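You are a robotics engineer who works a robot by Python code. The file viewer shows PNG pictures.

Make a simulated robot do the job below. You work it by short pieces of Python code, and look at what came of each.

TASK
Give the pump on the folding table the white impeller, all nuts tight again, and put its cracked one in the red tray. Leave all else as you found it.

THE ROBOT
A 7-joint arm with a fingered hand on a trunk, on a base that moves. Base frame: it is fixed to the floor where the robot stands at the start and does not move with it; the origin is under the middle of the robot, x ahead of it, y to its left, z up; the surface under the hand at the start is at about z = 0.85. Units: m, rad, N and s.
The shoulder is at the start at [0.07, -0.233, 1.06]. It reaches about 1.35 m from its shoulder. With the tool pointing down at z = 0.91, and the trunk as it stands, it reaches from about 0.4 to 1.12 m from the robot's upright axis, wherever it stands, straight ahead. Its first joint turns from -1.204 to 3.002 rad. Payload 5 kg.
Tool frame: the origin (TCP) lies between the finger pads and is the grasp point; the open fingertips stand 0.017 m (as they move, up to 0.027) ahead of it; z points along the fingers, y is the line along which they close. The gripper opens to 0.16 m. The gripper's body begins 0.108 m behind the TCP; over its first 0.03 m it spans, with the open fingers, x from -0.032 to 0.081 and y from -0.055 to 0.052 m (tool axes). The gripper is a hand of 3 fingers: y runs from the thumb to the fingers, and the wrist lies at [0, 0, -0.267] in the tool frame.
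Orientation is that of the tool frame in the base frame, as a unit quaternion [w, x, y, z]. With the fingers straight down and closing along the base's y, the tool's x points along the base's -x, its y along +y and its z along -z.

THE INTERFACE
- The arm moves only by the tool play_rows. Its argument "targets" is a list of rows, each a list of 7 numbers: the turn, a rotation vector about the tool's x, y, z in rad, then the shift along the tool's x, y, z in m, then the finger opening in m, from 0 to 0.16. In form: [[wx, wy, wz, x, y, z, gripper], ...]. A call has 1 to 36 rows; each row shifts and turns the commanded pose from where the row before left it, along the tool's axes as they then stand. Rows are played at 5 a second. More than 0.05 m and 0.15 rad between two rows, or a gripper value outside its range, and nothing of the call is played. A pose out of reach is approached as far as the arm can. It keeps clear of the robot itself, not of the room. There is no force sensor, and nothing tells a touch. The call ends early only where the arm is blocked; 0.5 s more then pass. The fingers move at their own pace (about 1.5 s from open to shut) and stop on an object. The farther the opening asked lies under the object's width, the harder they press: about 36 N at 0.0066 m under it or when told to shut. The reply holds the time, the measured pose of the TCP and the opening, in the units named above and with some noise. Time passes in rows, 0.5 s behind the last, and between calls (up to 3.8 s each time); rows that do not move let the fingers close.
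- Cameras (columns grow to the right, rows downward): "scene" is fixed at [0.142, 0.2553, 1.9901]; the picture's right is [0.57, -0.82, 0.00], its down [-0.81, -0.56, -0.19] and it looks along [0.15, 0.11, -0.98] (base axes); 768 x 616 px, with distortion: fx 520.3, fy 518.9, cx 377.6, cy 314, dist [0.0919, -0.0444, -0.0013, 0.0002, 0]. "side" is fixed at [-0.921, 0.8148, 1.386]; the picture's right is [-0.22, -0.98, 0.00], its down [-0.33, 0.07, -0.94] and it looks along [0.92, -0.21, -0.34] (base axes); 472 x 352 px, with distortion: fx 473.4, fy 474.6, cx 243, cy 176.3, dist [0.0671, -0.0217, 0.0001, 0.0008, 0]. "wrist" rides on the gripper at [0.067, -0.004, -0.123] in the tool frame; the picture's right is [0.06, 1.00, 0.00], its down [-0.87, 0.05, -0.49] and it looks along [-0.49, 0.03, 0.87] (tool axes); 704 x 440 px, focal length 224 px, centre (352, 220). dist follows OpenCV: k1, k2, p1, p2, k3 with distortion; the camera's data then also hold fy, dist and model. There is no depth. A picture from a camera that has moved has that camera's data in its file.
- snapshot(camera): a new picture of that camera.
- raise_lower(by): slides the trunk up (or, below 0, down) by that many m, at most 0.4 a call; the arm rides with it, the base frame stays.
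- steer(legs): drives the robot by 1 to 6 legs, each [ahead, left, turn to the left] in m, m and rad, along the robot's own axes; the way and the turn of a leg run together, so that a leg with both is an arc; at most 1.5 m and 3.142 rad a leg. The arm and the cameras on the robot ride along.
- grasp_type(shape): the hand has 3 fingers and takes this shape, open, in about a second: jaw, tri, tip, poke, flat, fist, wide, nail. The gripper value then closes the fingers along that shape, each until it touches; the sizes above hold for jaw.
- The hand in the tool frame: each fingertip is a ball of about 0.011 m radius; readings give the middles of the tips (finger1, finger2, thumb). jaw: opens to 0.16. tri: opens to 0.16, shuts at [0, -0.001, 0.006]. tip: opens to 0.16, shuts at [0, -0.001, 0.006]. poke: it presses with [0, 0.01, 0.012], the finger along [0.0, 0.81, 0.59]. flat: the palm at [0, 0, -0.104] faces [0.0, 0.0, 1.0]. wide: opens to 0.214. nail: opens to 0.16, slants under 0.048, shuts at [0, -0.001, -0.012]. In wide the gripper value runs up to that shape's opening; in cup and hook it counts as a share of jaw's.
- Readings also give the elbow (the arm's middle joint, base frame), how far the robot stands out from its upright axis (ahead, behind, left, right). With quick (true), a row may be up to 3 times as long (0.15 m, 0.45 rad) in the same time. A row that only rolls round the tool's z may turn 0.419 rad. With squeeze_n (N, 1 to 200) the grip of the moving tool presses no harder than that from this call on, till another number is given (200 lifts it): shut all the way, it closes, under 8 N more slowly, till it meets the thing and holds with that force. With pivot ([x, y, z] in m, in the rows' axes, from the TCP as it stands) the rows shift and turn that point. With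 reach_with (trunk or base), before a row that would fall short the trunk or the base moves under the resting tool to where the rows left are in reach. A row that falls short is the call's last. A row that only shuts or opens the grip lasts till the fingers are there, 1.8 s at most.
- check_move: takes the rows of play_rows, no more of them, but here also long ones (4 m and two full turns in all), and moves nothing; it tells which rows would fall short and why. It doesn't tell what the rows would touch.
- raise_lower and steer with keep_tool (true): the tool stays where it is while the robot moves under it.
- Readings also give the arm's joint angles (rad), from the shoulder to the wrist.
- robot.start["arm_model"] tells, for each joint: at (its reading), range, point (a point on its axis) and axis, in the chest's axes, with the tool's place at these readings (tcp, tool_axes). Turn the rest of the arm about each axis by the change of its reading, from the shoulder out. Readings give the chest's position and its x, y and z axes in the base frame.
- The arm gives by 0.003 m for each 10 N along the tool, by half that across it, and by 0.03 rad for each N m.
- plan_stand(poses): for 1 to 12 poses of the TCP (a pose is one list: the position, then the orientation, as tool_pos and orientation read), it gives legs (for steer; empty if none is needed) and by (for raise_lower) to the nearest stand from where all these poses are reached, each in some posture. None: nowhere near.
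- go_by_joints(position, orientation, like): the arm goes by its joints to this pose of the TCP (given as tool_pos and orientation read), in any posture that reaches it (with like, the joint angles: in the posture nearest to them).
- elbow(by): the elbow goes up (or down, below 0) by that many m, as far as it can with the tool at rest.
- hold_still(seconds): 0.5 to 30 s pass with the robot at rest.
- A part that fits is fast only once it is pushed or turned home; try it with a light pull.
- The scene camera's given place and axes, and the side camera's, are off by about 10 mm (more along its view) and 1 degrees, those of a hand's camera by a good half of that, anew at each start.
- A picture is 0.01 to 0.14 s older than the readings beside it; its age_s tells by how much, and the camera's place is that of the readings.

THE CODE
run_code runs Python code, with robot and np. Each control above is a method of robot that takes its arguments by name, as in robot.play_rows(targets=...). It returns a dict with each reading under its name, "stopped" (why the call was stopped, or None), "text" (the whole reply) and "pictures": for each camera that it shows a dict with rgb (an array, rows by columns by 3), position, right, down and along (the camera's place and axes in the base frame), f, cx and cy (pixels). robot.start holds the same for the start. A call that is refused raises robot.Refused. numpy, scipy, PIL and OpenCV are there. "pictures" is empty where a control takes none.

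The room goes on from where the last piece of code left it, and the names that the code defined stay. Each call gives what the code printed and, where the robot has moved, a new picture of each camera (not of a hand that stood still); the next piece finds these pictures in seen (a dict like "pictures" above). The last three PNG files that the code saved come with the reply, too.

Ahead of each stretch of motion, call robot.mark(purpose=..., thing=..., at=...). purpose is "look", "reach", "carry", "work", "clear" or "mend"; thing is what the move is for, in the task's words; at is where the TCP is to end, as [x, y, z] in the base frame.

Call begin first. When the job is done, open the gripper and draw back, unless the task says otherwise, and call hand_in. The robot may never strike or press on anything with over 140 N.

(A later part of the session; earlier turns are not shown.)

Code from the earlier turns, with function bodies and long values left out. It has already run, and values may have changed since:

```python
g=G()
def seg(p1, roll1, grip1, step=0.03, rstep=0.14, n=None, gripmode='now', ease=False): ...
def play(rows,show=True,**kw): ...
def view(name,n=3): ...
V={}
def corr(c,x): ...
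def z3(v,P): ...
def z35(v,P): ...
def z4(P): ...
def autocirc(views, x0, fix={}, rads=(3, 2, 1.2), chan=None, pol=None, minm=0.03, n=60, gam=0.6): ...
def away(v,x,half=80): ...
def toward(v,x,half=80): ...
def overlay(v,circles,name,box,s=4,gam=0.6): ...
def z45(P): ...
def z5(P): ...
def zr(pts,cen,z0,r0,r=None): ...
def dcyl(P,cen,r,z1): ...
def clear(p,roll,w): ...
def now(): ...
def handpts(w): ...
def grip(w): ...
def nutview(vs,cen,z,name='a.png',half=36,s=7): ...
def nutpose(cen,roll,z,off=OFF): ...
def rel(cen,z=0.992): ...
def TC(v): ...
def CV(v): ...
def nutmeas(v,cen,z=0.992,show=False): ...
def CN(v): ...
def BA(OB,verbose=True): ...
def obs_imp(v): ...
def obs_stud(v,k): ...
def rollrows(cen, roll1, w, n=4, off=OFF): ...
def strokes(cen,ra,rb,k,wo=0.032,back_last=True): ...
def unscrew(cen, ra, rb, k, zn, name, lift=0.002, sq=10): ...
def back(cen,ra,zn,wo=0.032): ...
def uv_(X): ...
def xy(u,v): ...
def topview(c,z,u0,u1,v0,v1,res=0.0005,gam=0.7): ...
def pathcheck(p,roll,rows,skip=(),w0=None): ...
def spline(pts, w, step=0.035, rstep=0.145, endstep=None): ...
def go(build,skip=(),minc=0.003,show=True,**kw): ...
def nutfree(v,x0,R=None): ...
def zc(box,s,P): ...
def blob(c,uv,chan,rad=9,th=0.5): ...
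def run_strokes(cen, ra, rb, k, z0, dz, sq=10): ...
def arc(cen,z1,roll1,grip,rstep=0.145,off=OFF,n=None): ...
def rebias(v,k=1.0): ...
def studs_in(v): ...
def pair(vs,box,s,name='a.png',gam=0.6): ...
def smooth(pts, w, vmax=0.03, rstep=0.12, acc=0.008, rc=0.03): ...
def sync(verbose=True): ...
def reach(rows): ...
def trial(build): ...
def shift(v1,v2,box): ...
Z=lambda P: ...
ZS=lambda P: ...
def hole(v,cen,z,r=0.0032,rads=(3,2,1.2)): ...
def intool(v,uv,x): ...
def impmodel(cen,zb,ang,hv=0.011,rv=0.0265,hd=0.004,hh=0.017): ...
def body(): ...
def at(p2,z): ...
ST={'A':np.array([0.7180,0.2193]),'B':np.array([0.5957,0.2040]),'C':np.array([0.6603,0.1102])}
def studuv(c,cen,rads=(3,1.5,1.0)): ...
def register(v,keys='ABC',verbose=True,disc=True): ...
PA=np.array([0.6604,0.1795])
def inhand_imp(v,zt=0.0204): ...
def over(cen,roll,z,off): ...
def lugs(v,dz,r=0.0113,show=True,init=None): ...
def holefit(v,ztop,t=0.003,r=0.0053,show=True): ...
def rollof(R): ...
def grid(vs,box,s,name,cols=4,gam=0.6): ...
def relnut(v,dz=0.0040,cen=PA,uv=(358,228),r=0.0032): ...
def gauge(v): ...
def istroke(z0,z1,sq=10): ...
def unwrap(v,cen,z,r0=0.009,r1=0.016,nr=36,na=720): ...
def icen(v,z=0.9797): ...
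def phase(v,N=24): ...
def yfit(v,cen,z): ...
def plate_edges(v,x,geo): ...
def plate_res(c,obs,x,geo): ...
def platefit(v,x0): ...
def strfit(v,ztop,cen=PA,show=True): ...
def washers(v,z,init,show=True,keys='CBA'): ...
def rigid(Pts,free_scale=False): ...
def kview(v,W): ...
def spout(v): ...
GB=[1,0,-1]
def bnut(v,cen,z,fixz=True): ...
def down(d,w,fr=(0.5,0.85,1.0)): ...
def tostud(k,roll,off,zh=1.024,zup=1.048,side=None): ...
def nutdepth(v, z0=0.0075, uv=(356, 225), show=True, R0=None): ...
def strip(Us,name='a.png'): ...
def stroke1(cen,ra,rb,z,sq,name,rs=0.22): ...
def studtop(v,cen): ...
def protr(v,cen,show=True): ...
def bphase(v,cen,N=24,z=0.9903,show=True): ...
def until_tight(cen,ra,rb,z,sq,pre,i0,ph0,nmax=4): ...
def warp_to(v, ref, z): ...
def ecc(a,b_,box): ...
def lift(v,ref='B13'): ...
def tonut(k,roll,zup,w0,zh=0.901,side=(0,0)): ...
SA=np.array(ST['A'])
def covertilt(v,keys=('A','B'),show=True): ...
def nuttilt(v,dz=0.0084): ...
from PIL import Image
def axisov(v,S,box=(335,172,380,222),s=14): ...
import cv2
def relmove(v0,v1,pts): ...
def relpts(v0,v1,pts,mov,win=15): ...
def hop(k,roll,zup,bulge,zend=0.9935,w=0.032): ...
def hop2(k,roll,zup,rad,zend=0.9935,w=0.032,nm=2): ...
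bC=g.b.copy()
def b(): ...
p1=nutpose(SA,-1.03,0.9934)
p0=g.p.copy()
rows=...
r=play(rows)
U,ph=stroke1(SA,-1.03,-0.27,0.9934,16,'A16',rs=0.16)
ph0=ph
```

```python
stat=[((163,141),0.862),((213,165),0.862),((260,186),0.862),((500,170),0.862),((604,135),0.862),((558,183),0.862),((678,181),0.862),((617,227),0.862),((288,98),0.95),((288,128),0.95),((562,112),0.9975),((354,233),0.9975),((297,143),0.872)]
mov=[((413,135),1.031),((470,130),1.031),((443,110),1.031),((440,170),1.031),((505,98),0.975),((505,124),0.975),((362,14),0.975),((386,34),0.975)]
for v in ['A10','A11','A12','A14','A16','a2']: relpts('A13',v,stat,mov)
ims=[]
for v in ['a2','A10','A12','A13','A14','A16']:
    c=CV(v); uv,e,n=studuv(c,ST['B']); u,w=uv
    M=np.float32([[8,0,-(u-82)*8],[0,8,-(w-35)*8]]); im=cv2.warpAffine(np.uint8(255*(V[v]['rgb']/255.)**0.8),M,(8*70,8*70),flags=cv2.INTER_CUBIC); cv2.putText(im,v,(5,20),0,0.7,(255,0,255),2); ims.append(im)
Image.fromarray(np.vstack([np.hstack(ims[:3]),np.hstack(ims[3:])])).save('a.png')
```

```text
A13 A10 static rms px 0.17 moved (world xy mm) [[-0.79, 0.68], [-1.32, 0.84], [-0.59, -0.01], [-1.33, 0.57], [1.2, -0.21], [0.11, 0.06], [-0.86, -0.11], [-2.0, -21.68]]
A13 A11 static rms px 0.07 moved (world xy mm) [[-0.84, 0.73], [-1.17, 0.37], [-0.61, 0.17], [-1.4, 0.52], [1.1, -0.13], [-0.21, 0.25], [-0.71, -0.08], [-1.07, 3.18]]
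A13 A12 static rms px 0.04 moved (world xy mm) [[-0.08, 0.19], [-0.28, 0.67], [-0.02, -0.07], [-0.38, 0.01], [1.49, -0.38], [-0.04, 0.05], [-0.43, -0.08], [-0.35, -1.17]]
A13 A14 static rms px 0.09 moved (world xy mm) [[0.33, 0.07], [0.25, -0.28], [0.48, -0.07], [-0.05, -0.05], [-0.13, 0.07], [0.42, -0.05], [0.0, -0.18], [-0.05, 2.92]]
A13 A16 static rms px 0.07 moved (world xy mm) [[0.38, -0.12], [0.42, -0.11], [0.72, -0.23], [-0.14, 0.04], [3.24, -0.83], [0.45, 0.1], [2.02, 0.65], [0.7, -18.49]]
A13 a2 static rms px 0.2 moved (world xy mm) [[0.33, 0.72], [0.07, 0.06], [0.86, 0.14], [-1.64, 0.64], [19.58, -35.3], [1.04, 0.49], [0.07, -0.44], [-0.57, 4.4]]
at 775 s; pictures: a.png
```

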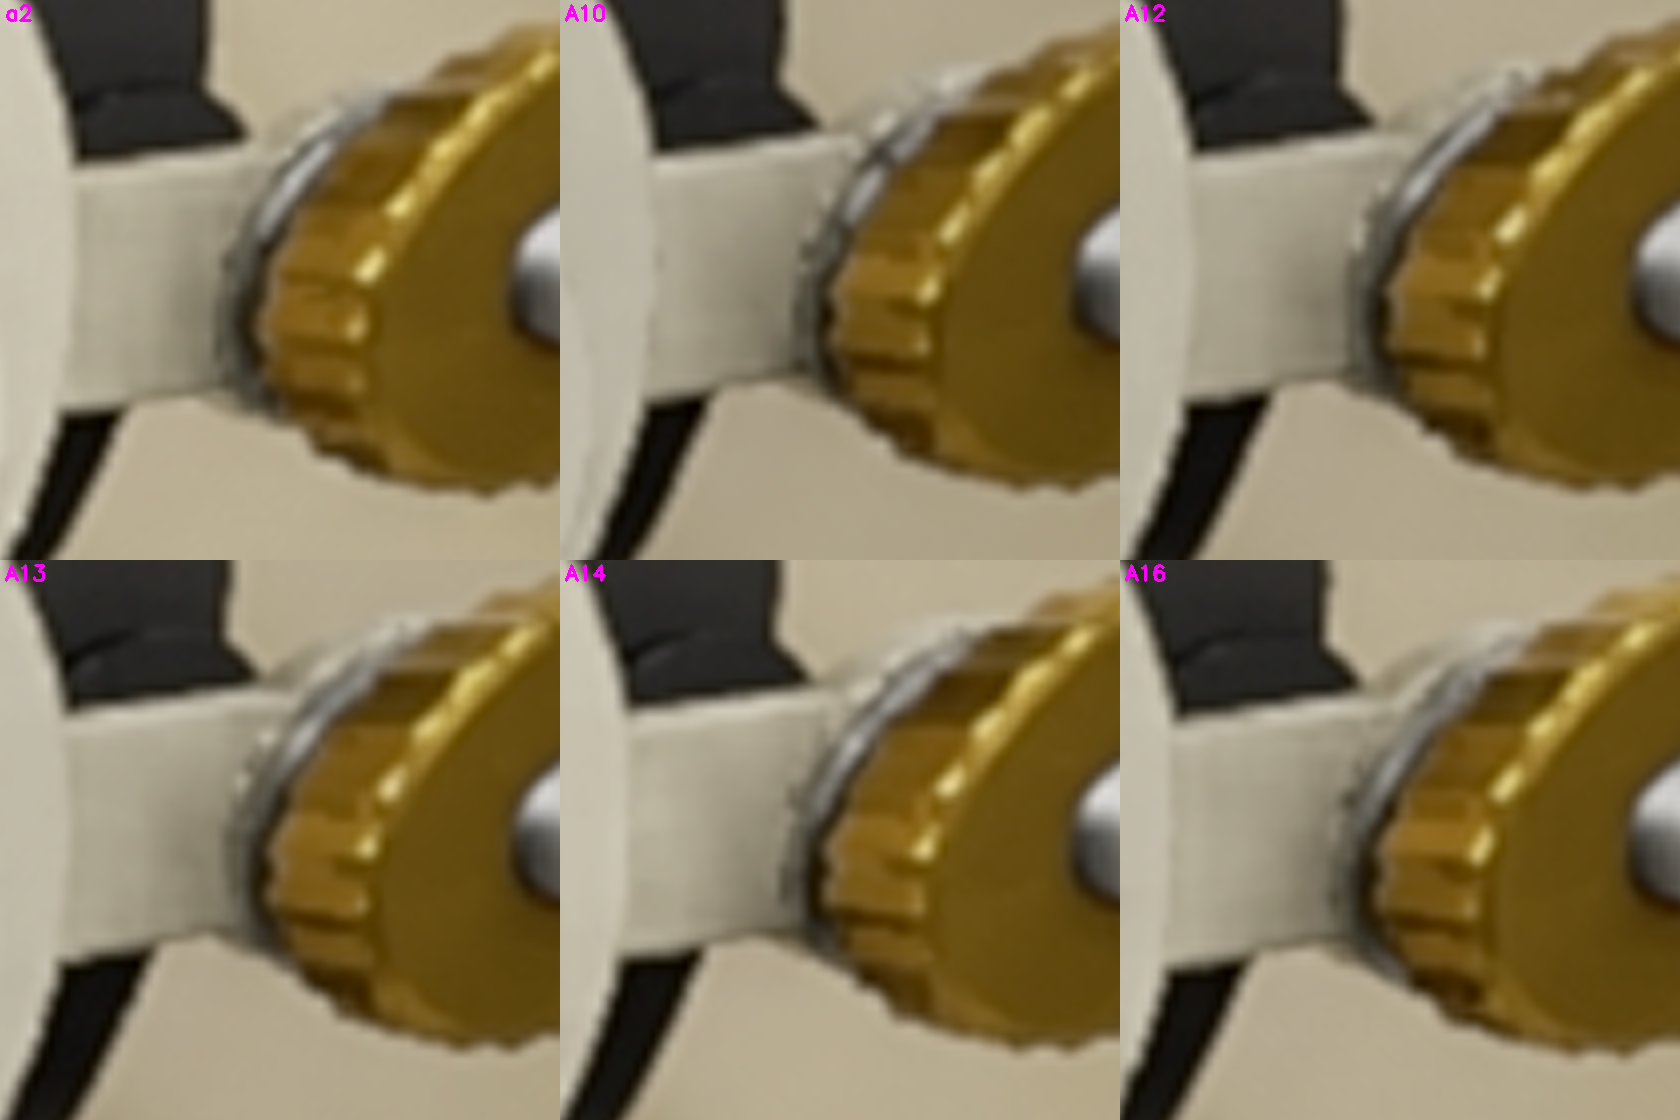

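```python
def oblique(v,k,show=True):
    V[v].pop('shift',None); c=CV(v); S=np.array(ST[k]); a=np.degrees(np.arctan2(S[1]-c['position'][1],S[0]-c['position'][0]))
    # stud tip: far half against the gold
    x=np.array([*S,0.9975,0.0035]); best=None
    for dx in (-0.0015,0,0.0015):
        for dy in (-0.0015,0,0.0015):
            try:
                s,e,n=autocirc([(c,a-80,a+80)],[S[0]+dx,S[1]+dy,0.9975,0.0036],fix={2:0.9975,3:0.0036},chan=GB,pol=1,rads=(2.5,1.5,1.2),n=60,minm=0.06)
                if n>=20 and (best is None or e<best[1]): best=(s,e,n)
            except Exception: pass
    s,e,n=best
    h,e2,n2=autocirc([(c,a+135,a+225)],[*s[:2],0.9893,0.0042],fix={0:s[0],1:s[1],3:0.0042},chan=GB,pol=1,rads=(3,2,1.2),n=90)
    f,e3,n3=autocirc([(c,a-45,a+45)],[*s[:2],0.989,0.0133],fix={0:s[0],1:s[1],3:0.0133},chan=GB,pol=-1,rads=(3,2,1.2),n=160)
    ang=np.degrees(np.arctan2(np.linalg.norm(S-c['position'][:2]),c['position'][2]-0.99))
    if show: print(v,k,'view %.0f deg'%ang,'hole edge',round((0.9975-h[2])*1000,2),'far rim',round((0.9975-f[2])*1000,2),'err',e,e2,e3)
    return (0.9975-h[2])*1000,(0.9975-f[2])*1000
for v in ['a2','A9','A10','A11','A12','A13','A14','A15','A16']:
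    try: oblique(v,'B')
    except Exception as e: print(v,e)
for v in ['c13','c14','C4','C5','C6','C7','C8']:
    try: oblique(v,'A')
    except Exception as e: print(v,e)
print([(k,round(rollof(TC(k)[1]),2),TC(k)[0][2].round(3)) for k in V if k[0] in 'ab' and len(k)<4])
```

```text
a2 B view 40 deg hole edge 6.6 far rim 6.48 err 0.09 0.31 0.23
A9 B view 38 deg hole edge 6.62 far rim 6.65 err 0.07 0.39 0.24
A10 B view 39 deg hole edge 6.64 far rim 6.67 err 0.08 0.3 0.2
A11 B view 39 deg hole edge 6.74 far rim 6.61 err 0.1 0.36 0.21
A12 B view 39 deg hole edge 6.91 far rim 6.5 err 0.1 0.33 0.24
A13 B view 39 deg hole edge 6.64 far rim 6.61 err 0.08 0.22 0.26
A14 B view 39 deg hole edge 6.74 far rim 6.53 err 0.09 0.35 0.23
A15 B view 35 deg hole edge 7.03 far rim 6.76 err 0.07 0.41 0.21
A16 B view 40 deg hole edge 6.63 far rim 6.62 err 0.1 0.25 0.19
c13 A view 49 deg hole edge 6.82 far rim 6.46 err 0.06 0.21 0.26
c14 A view 44 deg hole edge 7.52 far rim 7.04 err 0.08 0.19 0.23
C4 A view 41 deg hole edge 7.79 far rim 7.14 err 0.08 0.14 0.17
C5 A view 45 deg hole edge 7.46 far rim 6.99 err 0.09 0.21 0.19
C6 A view 46 deg hole edge 7.34 far rim 6.84 err 0.1 0.16 0.28
C7 A view 47 deg hole edge 7.16 far rim 6.83 err 0.09 0.2 0.26
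C8 A view 49 deg hole edge 6.74 far rim 6.54 err 0.1 0.18 0.28
[('a0', np.float64(0.27), np.float64(1.017)), ('a1', np.float64(0.25), np.float64(0.994)), ('a2', np.float64(-1.03), np.float64(0.995)), ('a3', np.float64(0.25), np.float64(0.995)), ('a4', np.float64(0.26), np.float64(0.999)), ('a5', np.float64(-1.03), np.float64(1.003)), ('a6', np.float64(-0.6), np.float64(0.88)), ('a7', np.float64(-0.6), np.float64(0.88)), ('b0', np.float64(0.78), np.float64(1.018)), ('b1', np.float64(0.78), np.float64(0.995)), ('b2', np.float64(-0.5), np.float64(0.994)), ('b3', np.float64(0.78), np.float64(0.996)), ('b4', np.float64(0.78), np.float64(1.001)), ('b5', np.float64(-0.5), np.float64(1.004)), ('b6', np.float64(-0.5), np.float64(0.883)), ('b7', np.float64(-0.5), np.float64(0.883))]
at 775 s; pictures: none, as the robot has not moved
```

```python
print([(k,round(V[k]['read']['t'])) for k in V if isinstance(V[k],dict) and V[k].get('read')])
```

```text
[('w0', 0), ('w1', 3), ('w2', 5), ('w3', 6), ('c0', 8), ('c1', 9), ('c2', 12), ('c3', 14), ('c4', 16), ('c5', 17), ('c6', 20), ('c7', 23), ('c8', 35), ('c9', 45), ('c10', 47), ('c11', 60), ('c12', 72), ('c13', 91), ('c14', 92), ('c15', 95), ('c16', 95), ('c17', 97), ('a0', 100), ('a1', 101), ('a2', 103), ('a3', 117), ('a4', 158), ('a5', 160), ('a6', 164), ('a7', 166), ('b0', 169), ('b1', 170), ('b2', 173), ('b3', 185), ('b4', 224), ('b5', 226), ('b6', 230), ('b7', 231), ('k0', 234), ('k1', 235), ('k2', 237), ('k3', 238), ('k4', 240), ('k5', 241), ('k6', 246), ('k7', 248), ('k8', 249), ('k9', 250), ('k10', 252), ('s0', 255), ('s1', 257), ('s2', 258), ('s3', 260), ('s4', 263), ('s5', 264), ('s6', 266), ('p0', 269), ('p1', 271), ('p2', 272), ('p3', 274), ('p4', 275), ('p5', 279), ('p6', 280), ('p7', 282), ('i0', 286), ('i1', 288), ('i2',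 290), ('i3', 293), ('i4', 297), ('i5', 306), ('i6', 310), ('i7', 311), ('i8', 316), ('i9', 319), ('i10', 320), ('i11', 323), ('i12', 324), ('i13', 325), ('h0', 329), ('h1', 330), ('h2', 332), ('h3', 333), ('h4', 335), ('h5', 336), ('h6', 340), ('h7', 341), ('h8', 343), ('o0', 346), ('o1', 348), ('o2', 349), ('o3', 350), ('o4', 352), ('o5', 356), ('o6', 357), ('o7', 358), ('n0', 360), ('n1', 362), ('n2', 363), ('n3', 364), ('n4', 367), ('n5', 368), ('n6', 370), ('n7', 371), ('n8', 372), ('h9', 376), ('h10', 377), ('h11', 379), ('h12', 384), ('h13', 384), ('h14', 385), ('h15', 386), ('h16', 389), ('h17', 389), ('h18', 390), ('j0', 395), ('j1', 396), ('j2', 397), ('j3', 400), ('j3b', 400), ('j4', 401), ('j5', 402), ('j6', 403), ('j7', 407), ('j8', 416), ('j9', 426), ('j10', 432), ('j11', 434), ('j12', 437), ('j13', 439), ('j14', 440), ('j15', 442), ('j16', 444), ('j17', 446), ('j18', 447), ('j18b', 447), ('j19', 450), ('j20', 451), ('q0', 456), ('q1', 457), ('q2', 459), ('q3', 463), ('q4', 464), ('q5', 465), ('q5b', 465), ('q6', 466), ('q7', 467), ('q8', 467), ('q9', 469), ('t0', 473), ('t1', 474), ('t2', 475), ('t3', 480), ('t3b', 480), ('t4', 483), ('t5', 484), ('t6', 486), ('t7', 487), ('t8', 491), ('t9', 492), ('t10', 493), ('t11', 494), ('m0', 497), ('m1', 499), ('m2', 500), ('m3', 502), ('m4', 506), ('m5', 507), ('m6', 508), ('m7', 510), ('m8', 511), ('m9', 513), ('B0', 516), ('B1', 517), ('B2', 517), ('B3', 518), ('B4', 519), ('B5', 522), ('B6', 524), ('B7', 525), ('B8', 526), ('B9', 527), ('B10', 528), ('B11', 532), ('B12', 542), ('B13', 573), ('B14', 578), ('B15', 582), ('B16', 587), ('B17', 591), ('B18', 596), ('B19', 601), ('B20', 608), ('B21', 615), ('A0', 620), ('A1', 620), ('A2', 622), ('A3', 623), ('A4', 626), ('A5', 627), ('A6', 628), ('A7', 630), ('A8', 631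), ('A9', 632), ('A10', 635), ('A11', 646), ('A12', 677), ('A13', 684), ('tmp', 684), ('A14', 689), ('C0', 693), ('C1', 694), ('C2', 695), ('C3', 696), ('C4', 699), ('C5', 700), ('C6', 701), ('C7', 702), ('C8', 703), ('C9', 706), ('C10', 717), ('C11', 748), ('C12', 753), ('C13', 757), ('C14', 762), ('C15', 766), ('A15', 770), ('A16', 775)]
at 775 s; pictures: none, as the robot has not moved
```

```python
def slow(cen,sq,steps,pre,ph0,z=None):
    out=[]; tot=0; Us=[]
    for i,st in enumerate(steps):
        rows=(grip(0.0) if i==0 else [])+arc(cen,g.p[2]+g.b[2],g.roll+st,0.0,rstep=0.15)
        r=play(rows,squeeze_n=sq,show=False); v='%s_%d'%(pre,i); view(v,3); U,ph=bphase(v,cen,show=False); Us.append(U)
        d=(ph-ph0+0.06)%0.2618-0.06; tot+=d; ph0=ph
        print(v,'roll',round(rollof(TC(v)[1]),3),'w',r['gripper_width'],'knurl step',round(d,3),'total',round(tot,3),r['fingertips'])
    strip(Us); return ph0
ph0=slow(SA,16,[0.12]*4,'A17',ph0)
grid(['A17_%d'%i for i in range(4)],(325,190,390,250),6,'b.png',4,0.8)
```

```text
A17_0 roll -0.907 w 0.0103 knurl step 0.078 total 0.078 [[0.0149, 0.0179, 0.0059], [-0.0142, 0.0142, 0.0064], [0.0006, -0.019, 0.0049]]
A17_1 roll -0.783 w 0.0095 knurl step 0.181 total 0.26 [[0.015, 0.0153, 0.0055], [-0.0149, 0.0107, 0.0054], [-0.0006, -0.0156, 0.0055]]
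A17_2 roll -0.665 w 0.0094 knurl step 0.14 total 0.399 [[0.015, 0.0153, 0.0055], [-0.0149, 0.0107, 0.0054], [-0.0006, -0.0156, 0.0055]]
A17_3 roll -0.54 w 0.0084 knurl step 0.106 total 0.506 [[0.0157, 0.0144, 0.0046], [-0.0146, 0.0116, 0.006], [-0.0006, -0.0156, 0.0055]]
at 779 s; pictures: scene, wrist, side, a.png, b.png
```

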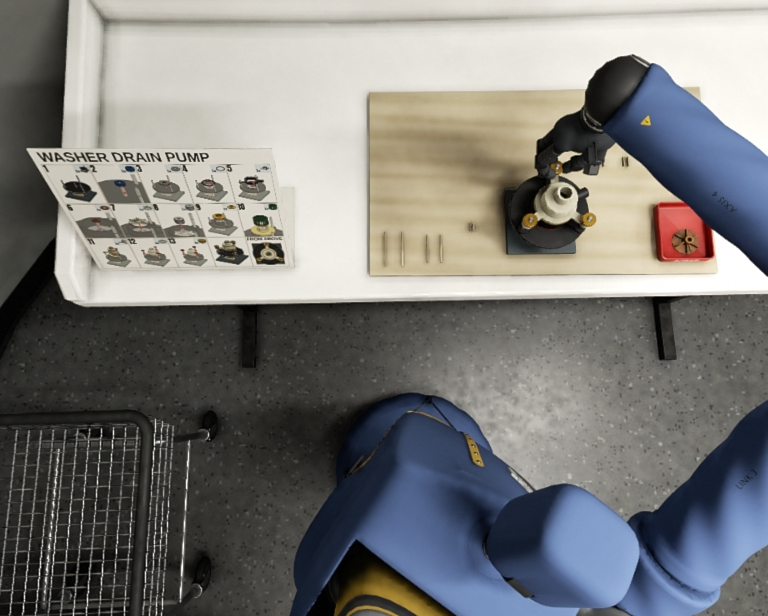

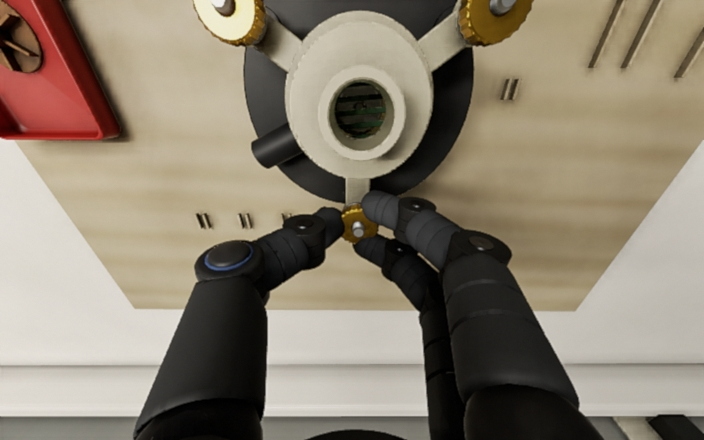

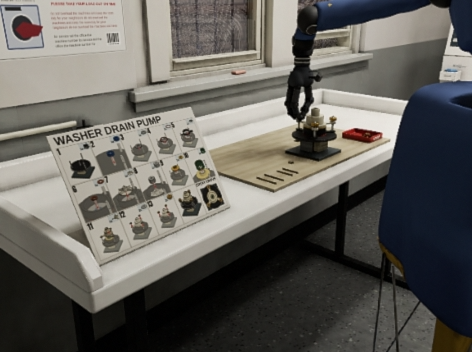

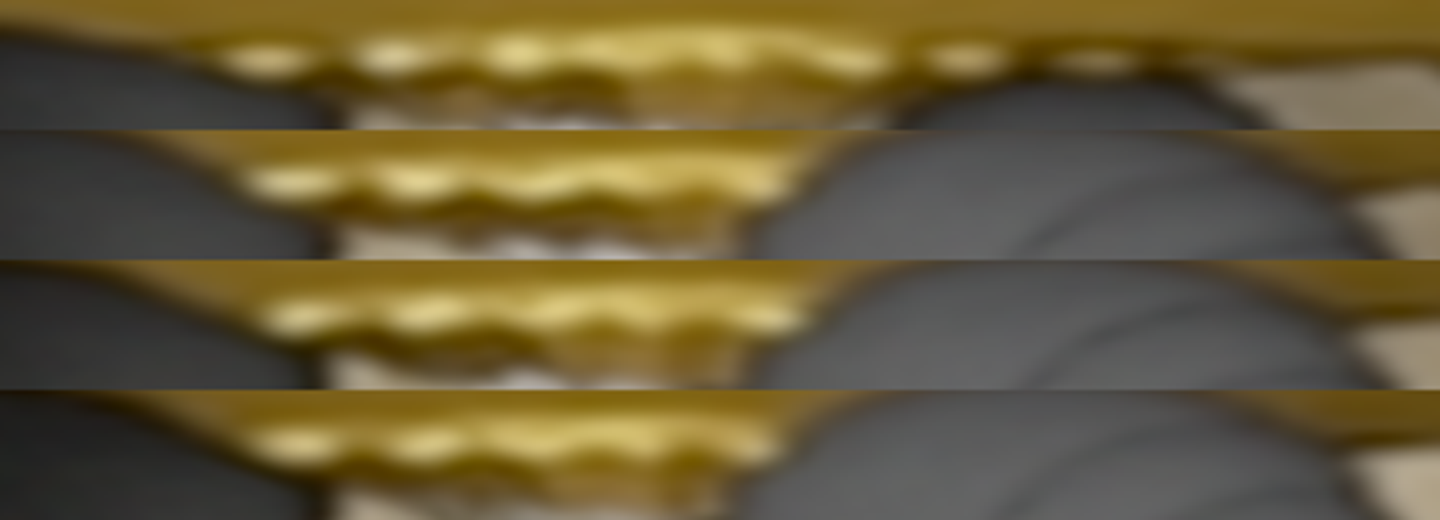

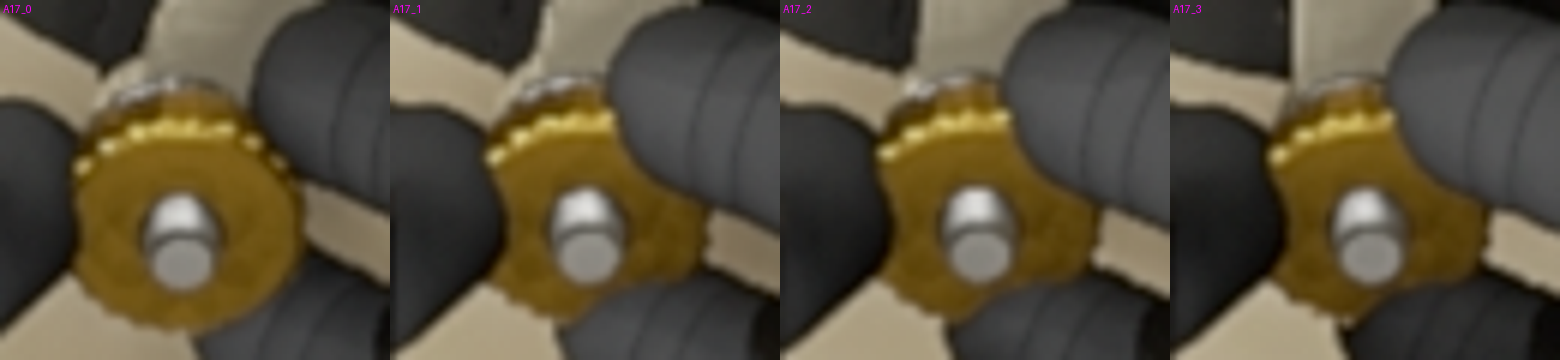

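```python
for v in ['A16']+['A17_%d'%i for i in range(4)]:
    try: d,x,y=covertilt(v)
    except Exception as e: print(v,e)
for v in ['a1','a3','a0']:
    try: d,x,y=covertilt(v,('A','C'))
    except Exception as e: print(v,e)
grid(['A17_3'],(170,0,550,260),4,'b.png',1,0.8)
```

```text
A16 shift [-0.9  0.3  0.3] spout [ 1.38 -1.43] 11.34 0.04 50 flange [-1.09 -0.03] 43.4 0.47 48
A17_0 shift [-1.7 -0.5 -0.6] spout [ 0.92 -1.2 ] 11.34 0.04 50 flange [-1.87  0.92] 43.9 0.47 61
A17_1 shift [-0.6  0.8  0.7] spout [ 0.83 -0.83] 11.35 0.04 50 flange [-1.14  0.77] 42.9 0.42 66
A17_2 shift [-0.7  0.1 -0. ] spout [ 0.54 -0.6 ] 11.33 0.04 50 flange [0.16 0.74] 41.7 0.35 81
A17_3 shift [-1.2  0.3  1.5] spout [-0.29 -0.32] 11.45 0.04 50 flange [-0.16 -0.02] 41.3 0.28 104
a1 shift [-0.6 -0.7  0.6] spout [-0.4   2.68] 11.38 0.05 50 flange [ 0.05 -0.33] 43.7 0.48 42
a3 shift [-0.8 -0.6 -0.6] spout [-0.59  1.64] 11.42 0.08 49 flange [ 0.21 -0.27] 42.8 0.44 40
a0 shift [-0.4 -0.5 -0.9] spout [-0.13  2.16] 11.4 0.19 48 flange [-0.13 -0.17] 43.4 0.47 42
at 779 s; pictures: b.png
```

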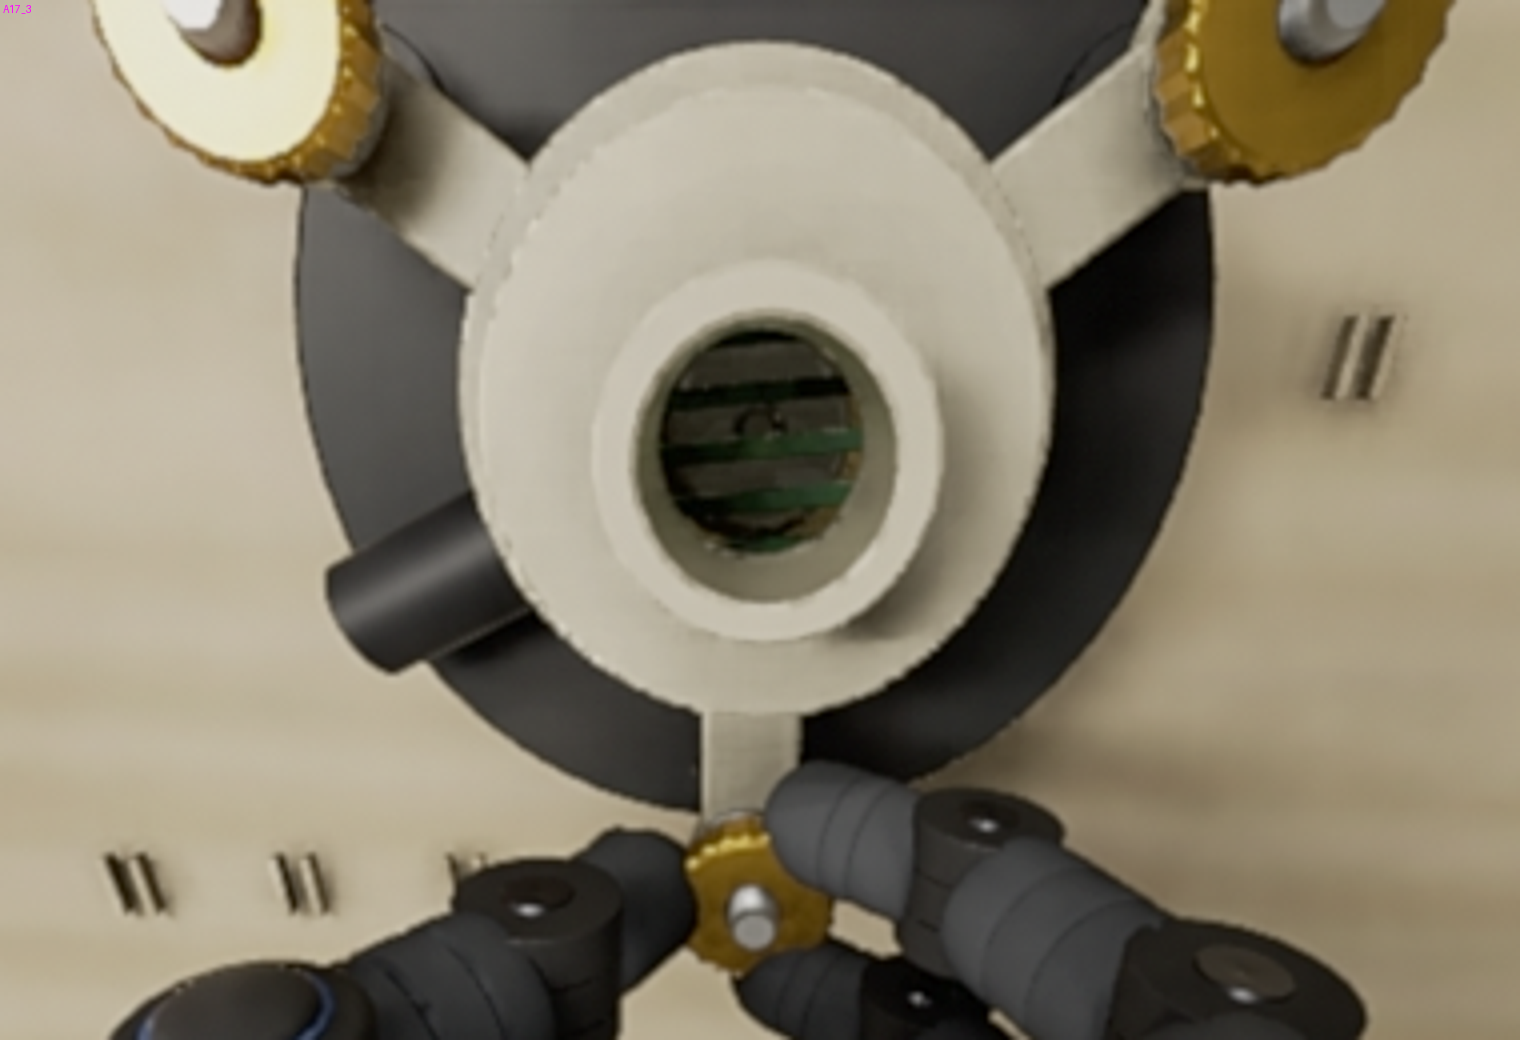

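```python
def slow2(cen,sq,steps,pre,ph0,first=False,stop=True):
    tot=0; Us=[]; st_n=0; vs=[]
    for i,st in enumerate(steps):
        rows=(grip(0.0) if (i==0 and first) else [])+arc(cen,g.p[2]+g.b[2],g.roll+st,0.0,rstep=0.15)
        r=play(rows,squeeze_n=sq,show=False); v='%s_%d'%(pre,i); view(v,3); U,ph=bphase(v,cen,show=False); Us.append(U); vs.append(v)
        d=(ph-ph0+0.06)%0.2618-0.06; tot+=d; ph0=ph
        print(v,'roll',round(rollof(TC(v)[1]),3),'w',r['gripper_width'],'knurl step',round(d,3),'total',round(tot,3),r['fingertips'],r['tool_pos'])
        st_n=st_n+1 if abs(d)<0.045 else 0
        if stop and st_n>=2: break
    strip(Us); grid(vs,(325,190,390,250),4,'b.png',6,0.8); return ph0
ph0=slow2(SA,16,[0.13]*6,'A18',ph0)
```

```text
A18_0 roll -0.408 w 0.0086 knurl step 0.113 total 0.113 [[0.015, 0.0159, 0.0051], [-0.0146, 0.0116, 0.006], [0.0001, -0.0161, 0.0043]] [0.7218, 0.2162, 0.9942]
A18_1 roll -0.285 w 0.0087 knurl step 0.119 total 0.233 [[0.0149, 0.0141, 0.0048], [-0.0146, 0.0116, 0.006], [0.0001, -0.0161, 0.0043]] [0.7203, 0.2157, 0.9948]
A18_2 roll -0.152 w 0.0087 knurl step 0.098 total 0.331 [[0.0153, 0.0157, 0.0054], [-0.0149, 0.0118, 0.0058], [-0.0005, -0.0156, 0.0039]] [0.7203, 0.2146, 0.9955]
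A18_3 roll -0.019 w 0.0087 knurl step 0.154 total 0.485 [[0.0153, 0.0157, 0.0054], [-0.0149, 0.0118, 0.0058], [-0.0005, -0.0156, 0.0039]] [0.7199, 0.2143, 0.9954]
A18_4 roll 0.109 w 0.0091 knurl step 0.148 total 0.633 [[0.0153, 0.0157, 0.0054], [-0.0156, 0.0107, 0.0063], [0.0005, -0.0162, 0.0045]] [0.7193, 0.2156, 0.9938]
A18_5 roll 0.237 w 0.0091 knurl step 0.13 total 0.764 [[0.0153, 0.0157, 0.0054], [-0.0156, 0.0107, 0.0063], [0.0004, -0.0158, 0.0058]] [0.7188, 0.2159, 0.9937]
at 783 s; pictures: scene, wrist, side, a.png, b.png
```

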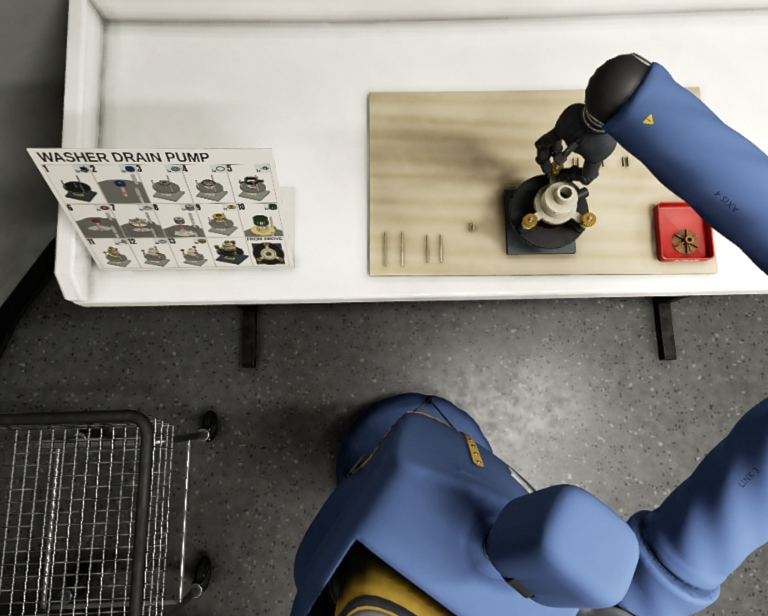

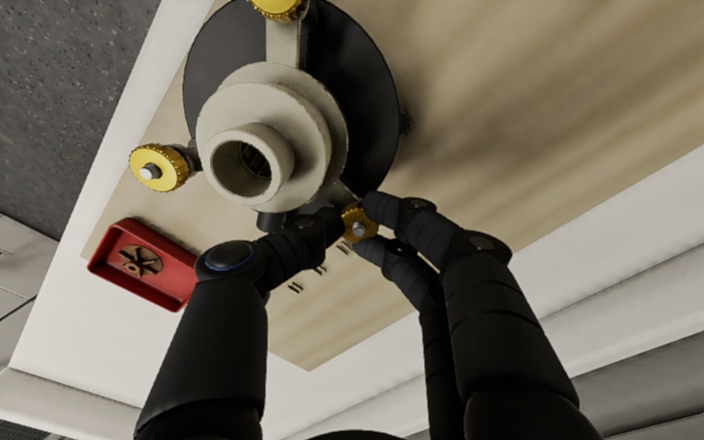

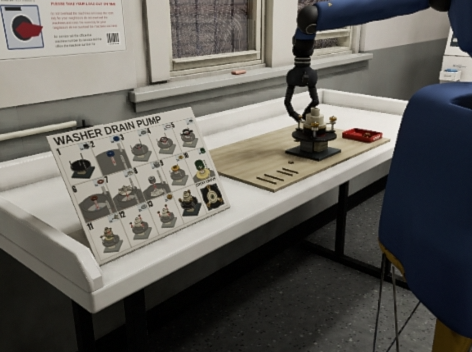

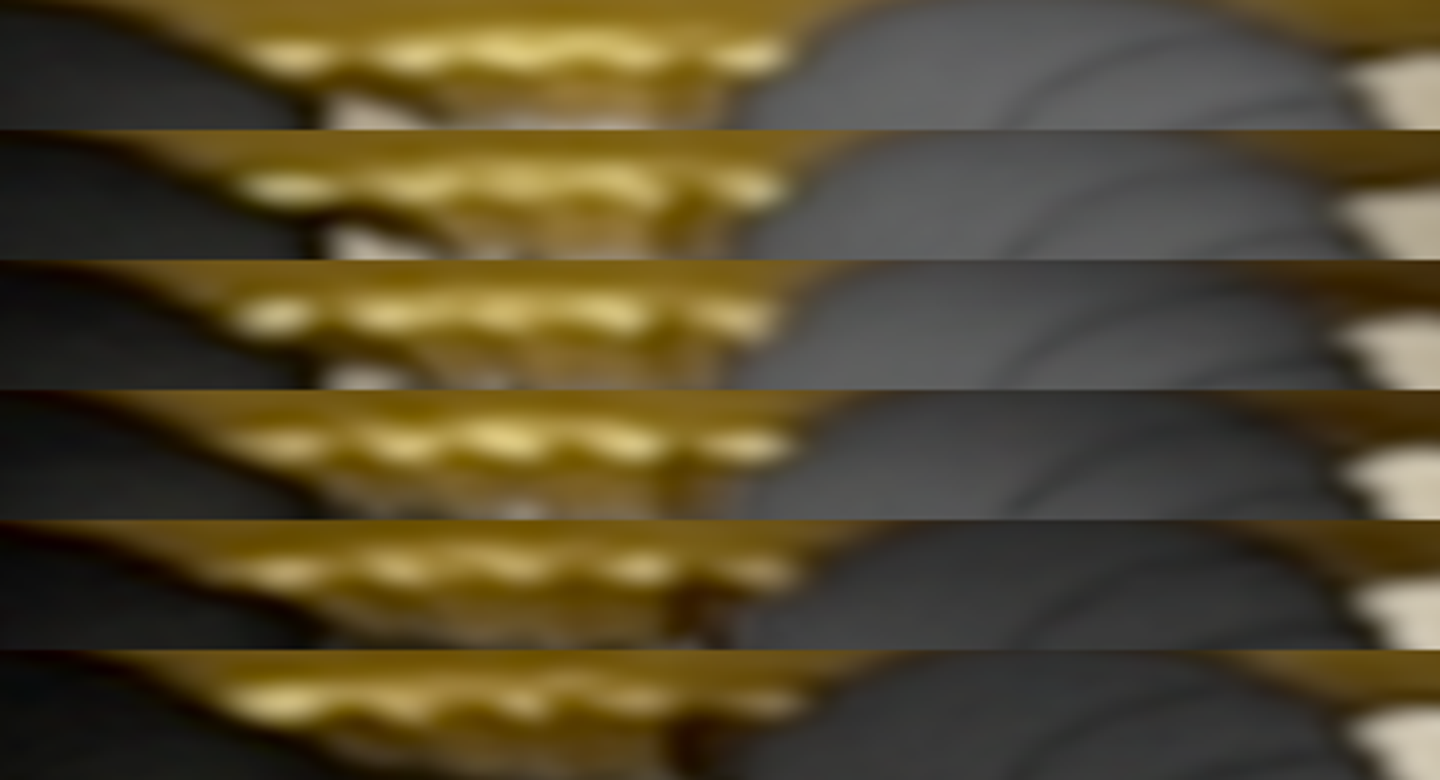

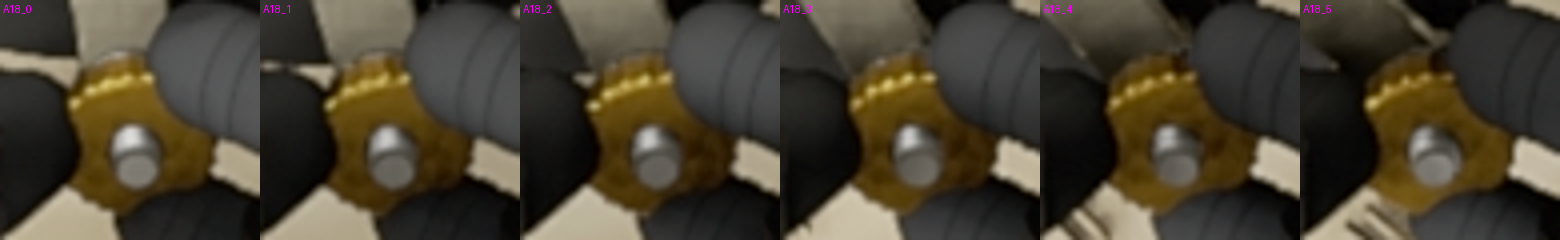

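```python
d,x,y=covertilt('A18_5',('A','C'))
for v in ['a1','a3','A18_5']: protr(v,SA); print(TC(v)[0])
grid(['a1','A18_5'],(110,0,430,260),2.5,'b.png',2,0.7) if False else None
from PIL import Image
ims=[np.uint8(255*(V[v]['rgb'][0:270,110:430]/255.)**0.6) for v in ['a1','A18_5']]
Image.fromarray(np.hstack([cv2.resize(i,None,fx=3,fy=3,interpolation=cv2.INTER_CUBIC) for i in ims])).save('b.png')
```

```text
A18_5 shift [-0.9  0.1  0.3] spout [-0.1   2.08] 11.31 0.05 49 flange [ 0.01 -0.47] 43.2 0.43 36
a1 roll 0.25 stud out mm 7.02 0.08 0.42 stud in tool [1.2 2.4 3.1]
[0.719  0.2174 0.9936]
a3 roll 0.25 stud out mm 5.64 0.12 0.55 stud in tool [0.5 1.2 4.7]
[0.7192 0.2187 0.9952]
A18_5 roll 0.24 stud out mm 7.5 0.16 0.4 stud in tool [1.2 3.7 3.6]
[0.7188 0.2155 0.9941]
at 783 s; pictures: b.png
```

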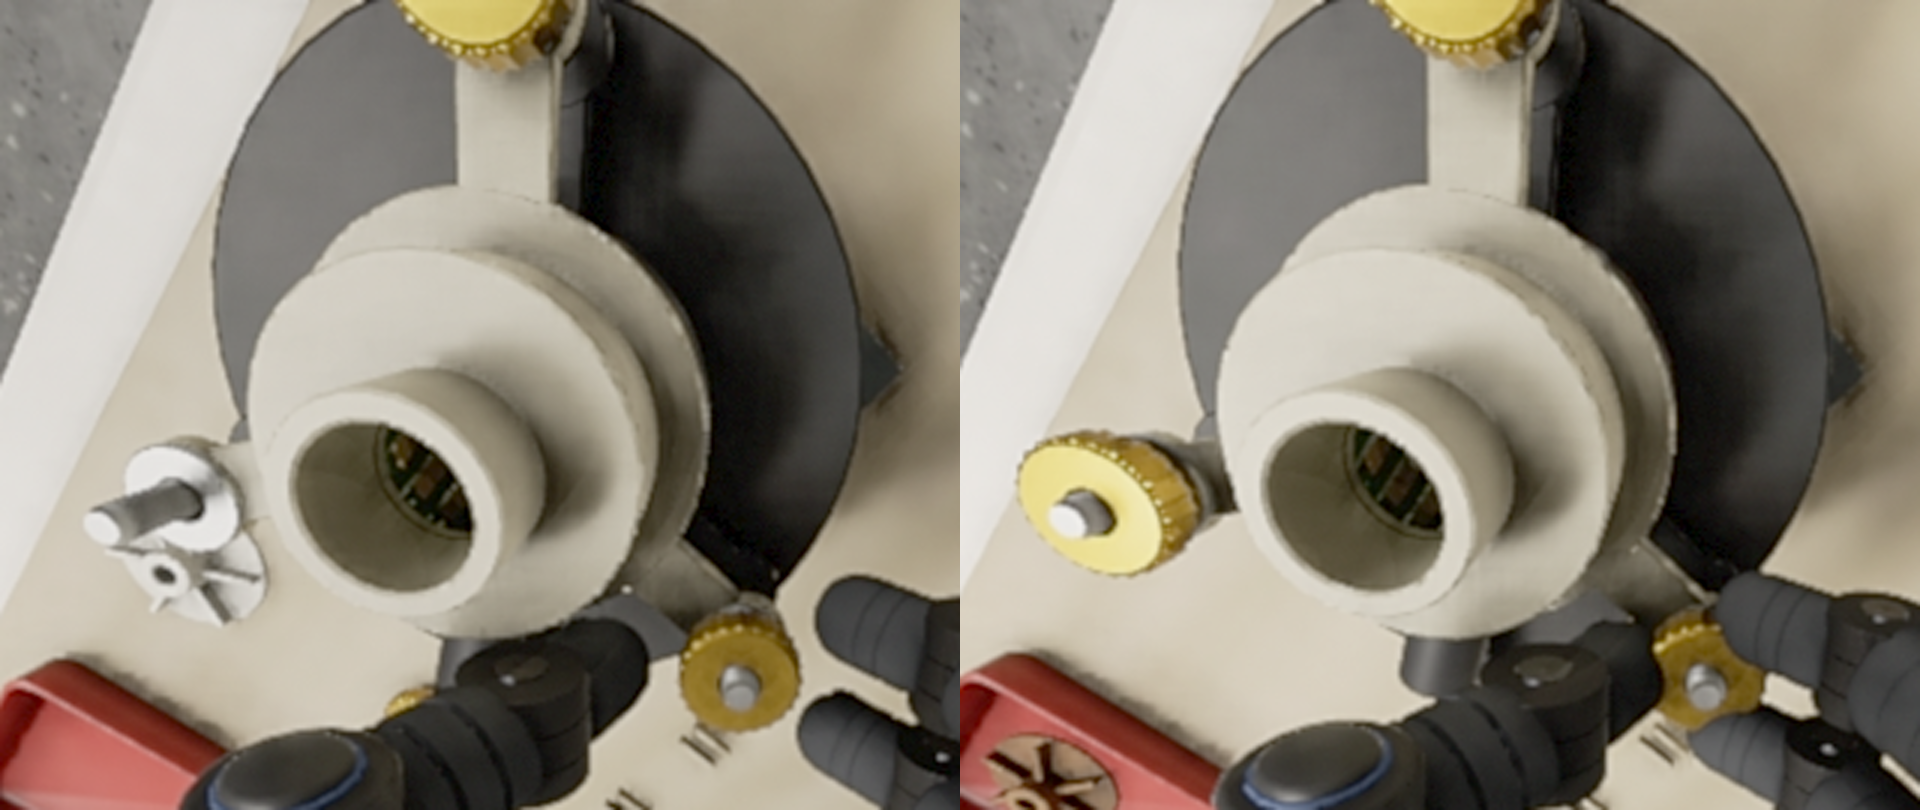

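```python
vs=['i0','i1','i2','i3','j9','j10','j11','j12','j13','j14','j15','j16','j17','j18','j19','j20']
for v in vs:
    rd=V[v]['read']; print(v,round(rd['t'],1),TC(v)[0].round(4),round(rollof(TC(v)[1]),2),rd['gripper_width'],rd['shape'])
grid(vs,(325,185,390,255),4,'b.png',6,0.7)
```

```text
i0 286.3 [0.6587 0.1784 1.0166] 1.2 0.0374 tri
i1 287.6 [0.66   0.1775 0.9847] 1.2 0.0313 tri
i2 290.3 [0.6624 0.178  0.9841] -0.52 0.0165 tri
i3 293.1 [0.6575 0.1801 0.9848] 1.83 0.0186 tri
j9 426.4 [0.6578 0.1793 0.986 ] 1.21 0.0158 tri
j10 432.0 [0.6579 0.1795 0.9864] 1.84 0.0171 tri
j11 434.4 [0.6628 0.1817 0.9856] -1.99 0.0163 tri
j12 436.9 [0.6633 0.1766 0.9857] -0.51 0.0161 tri
j13 439.4 [0.6589 0.1759 0.9865] 1.07 0.0159 tri
j14 440.1 [0.6577 0.1783 0.9873] 1.2 0.016 tri
j15 441.7 [0.6577 0.1779 0.9867] 1.2 0.0296 tri
j16 443.6 [0.6603 0.1775 0.9824] 0.21 0.0163 tri
j17 445.6 [0.6585 0.1813 0.9833] 1.2 0.0148 tri
j18 446.9 [0.659  0.1796 0.9843] 1.21 0.0309 tri
j19 450.0 [0.6578 0.1796 0.9821] 1.2 0.0162 tri
j20 451.3 [0.6586 0.1787 0.9831] 1.2 0.03 tri
at 783 s; pictures: b.png
```

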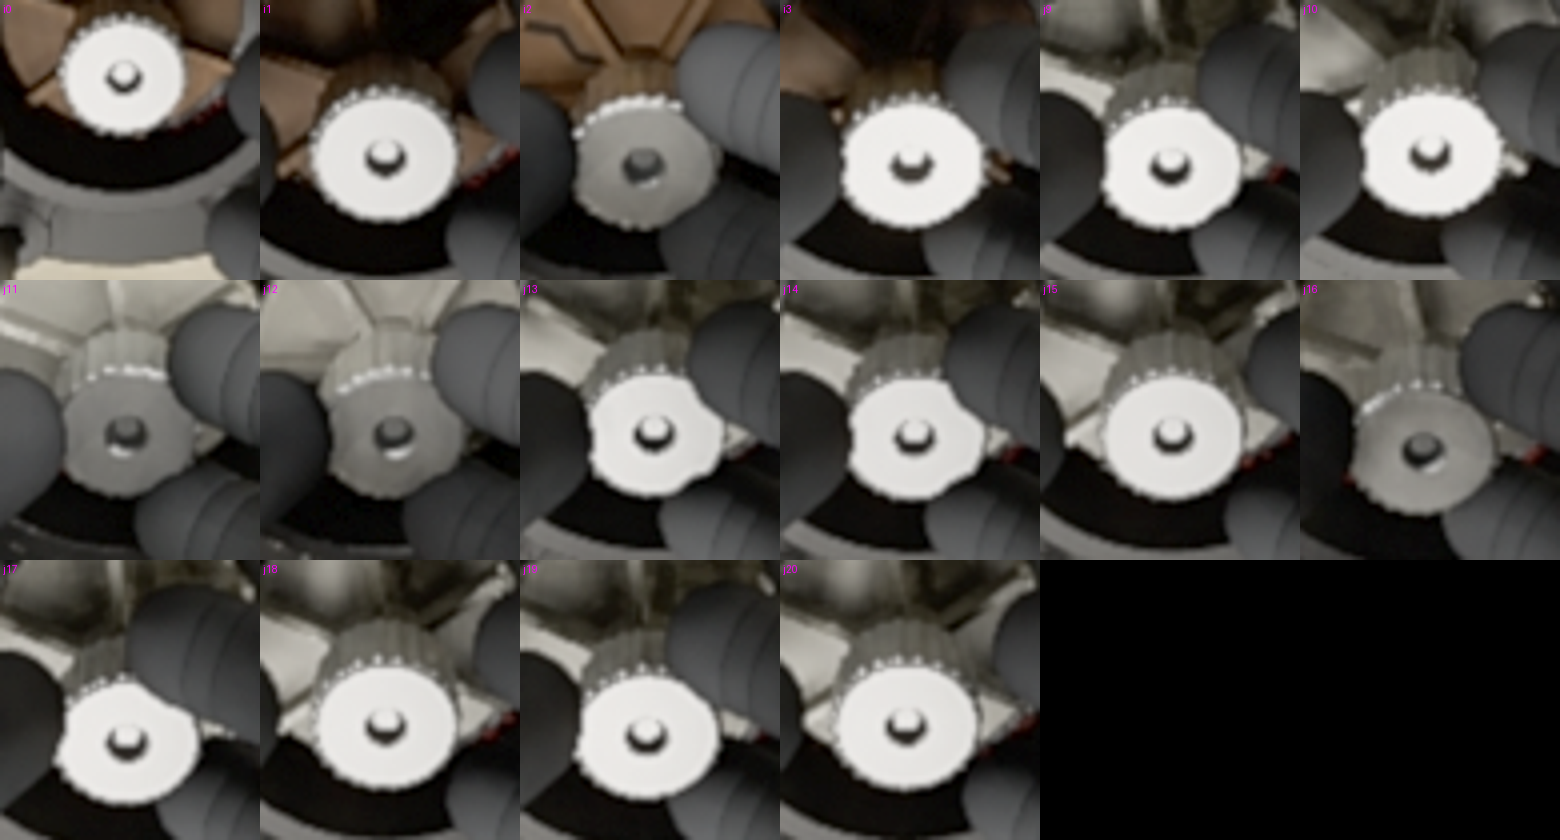

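```python
SB=np.array(ST['B'])
print(g.b, g.p, g.roll)
for v in ['B13','B19','B20','B21']: print(v,TC(v)[0],V[v]['read']['gripper_width'])
def hop3(k,roll,zup,rad,zend,bnew,fs=(0.33,0.7),w=0.032):
    rows=grip(w)
    p0=g.p.copy(); r0=g.roll; cur=p0[:2]+g.b[:2]; S=np.array(ST[k]); a0=np.arctan2(*(cur-PA)[::-1]); a1=np.arctan2(*(S-PA)[::-1]); da=(a1-a0+np.pi)%(2*np.pi)-np.pi
    mids=[(at(PA+rad*np.array([np.cos(a0+da*f),np.sin(a0+da*f)]),zup),r0+(roll-r0)*f) for f in fs]
    db=g.b-bnew
    return rows+smooth([(p0+[0,0,0.034],r0)]+mids+[(nutpose(S,roll,1.036)+db,roll),(nutpose(S,roll,zend)+db,roll)],w,vmax=0.025,rstep=0.14,acc=0.006)
bB=np.array([-0.0016,-0.0010,0.0110])
for zup,rad in [(1.04,0.085),(1.05,0.085),(1.055,0.075)]:
    rows=trial(lambda: hop3('B',-0.5,zup,rad,1.014,bB)); print(zup,rad,len(rows),pathcheck(g.p,g.roll,rows,('lugA','lugB','flange','nA')))
print(robot.check_move(targets=rows)['text'][:300])
```

```text
[-0.0018 -0.001   0.0116] [0.7192 0.2185 0.9818] 0.22999999999999976
B13 [0.5959 0.202  0.9955] 0.0322
B19 [0.5966 0.2006 0.9939] 0.0322
B20 [0.5956 0.2022 0.9931] 0.0324
B21 [0.5961 0.2022 0.993 ] 0.031
1.04 0.085 13 (np.float64(0.0032), 'dome', 0)
1.05 0.085 14 (np.float64(0.0032), 'dome', 0)
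1.055 0.075 13 (np.float64(0.0032), 'dome', 0)
every row is in reach
fingertips at the last pose, as now bent (base frame): [[0.575, 0.209, 1.009], [0.603, 0.22, 1.008], [0.603, 0.189, 1.01]]
at 783 s; pictures: scene, wrist, side
```

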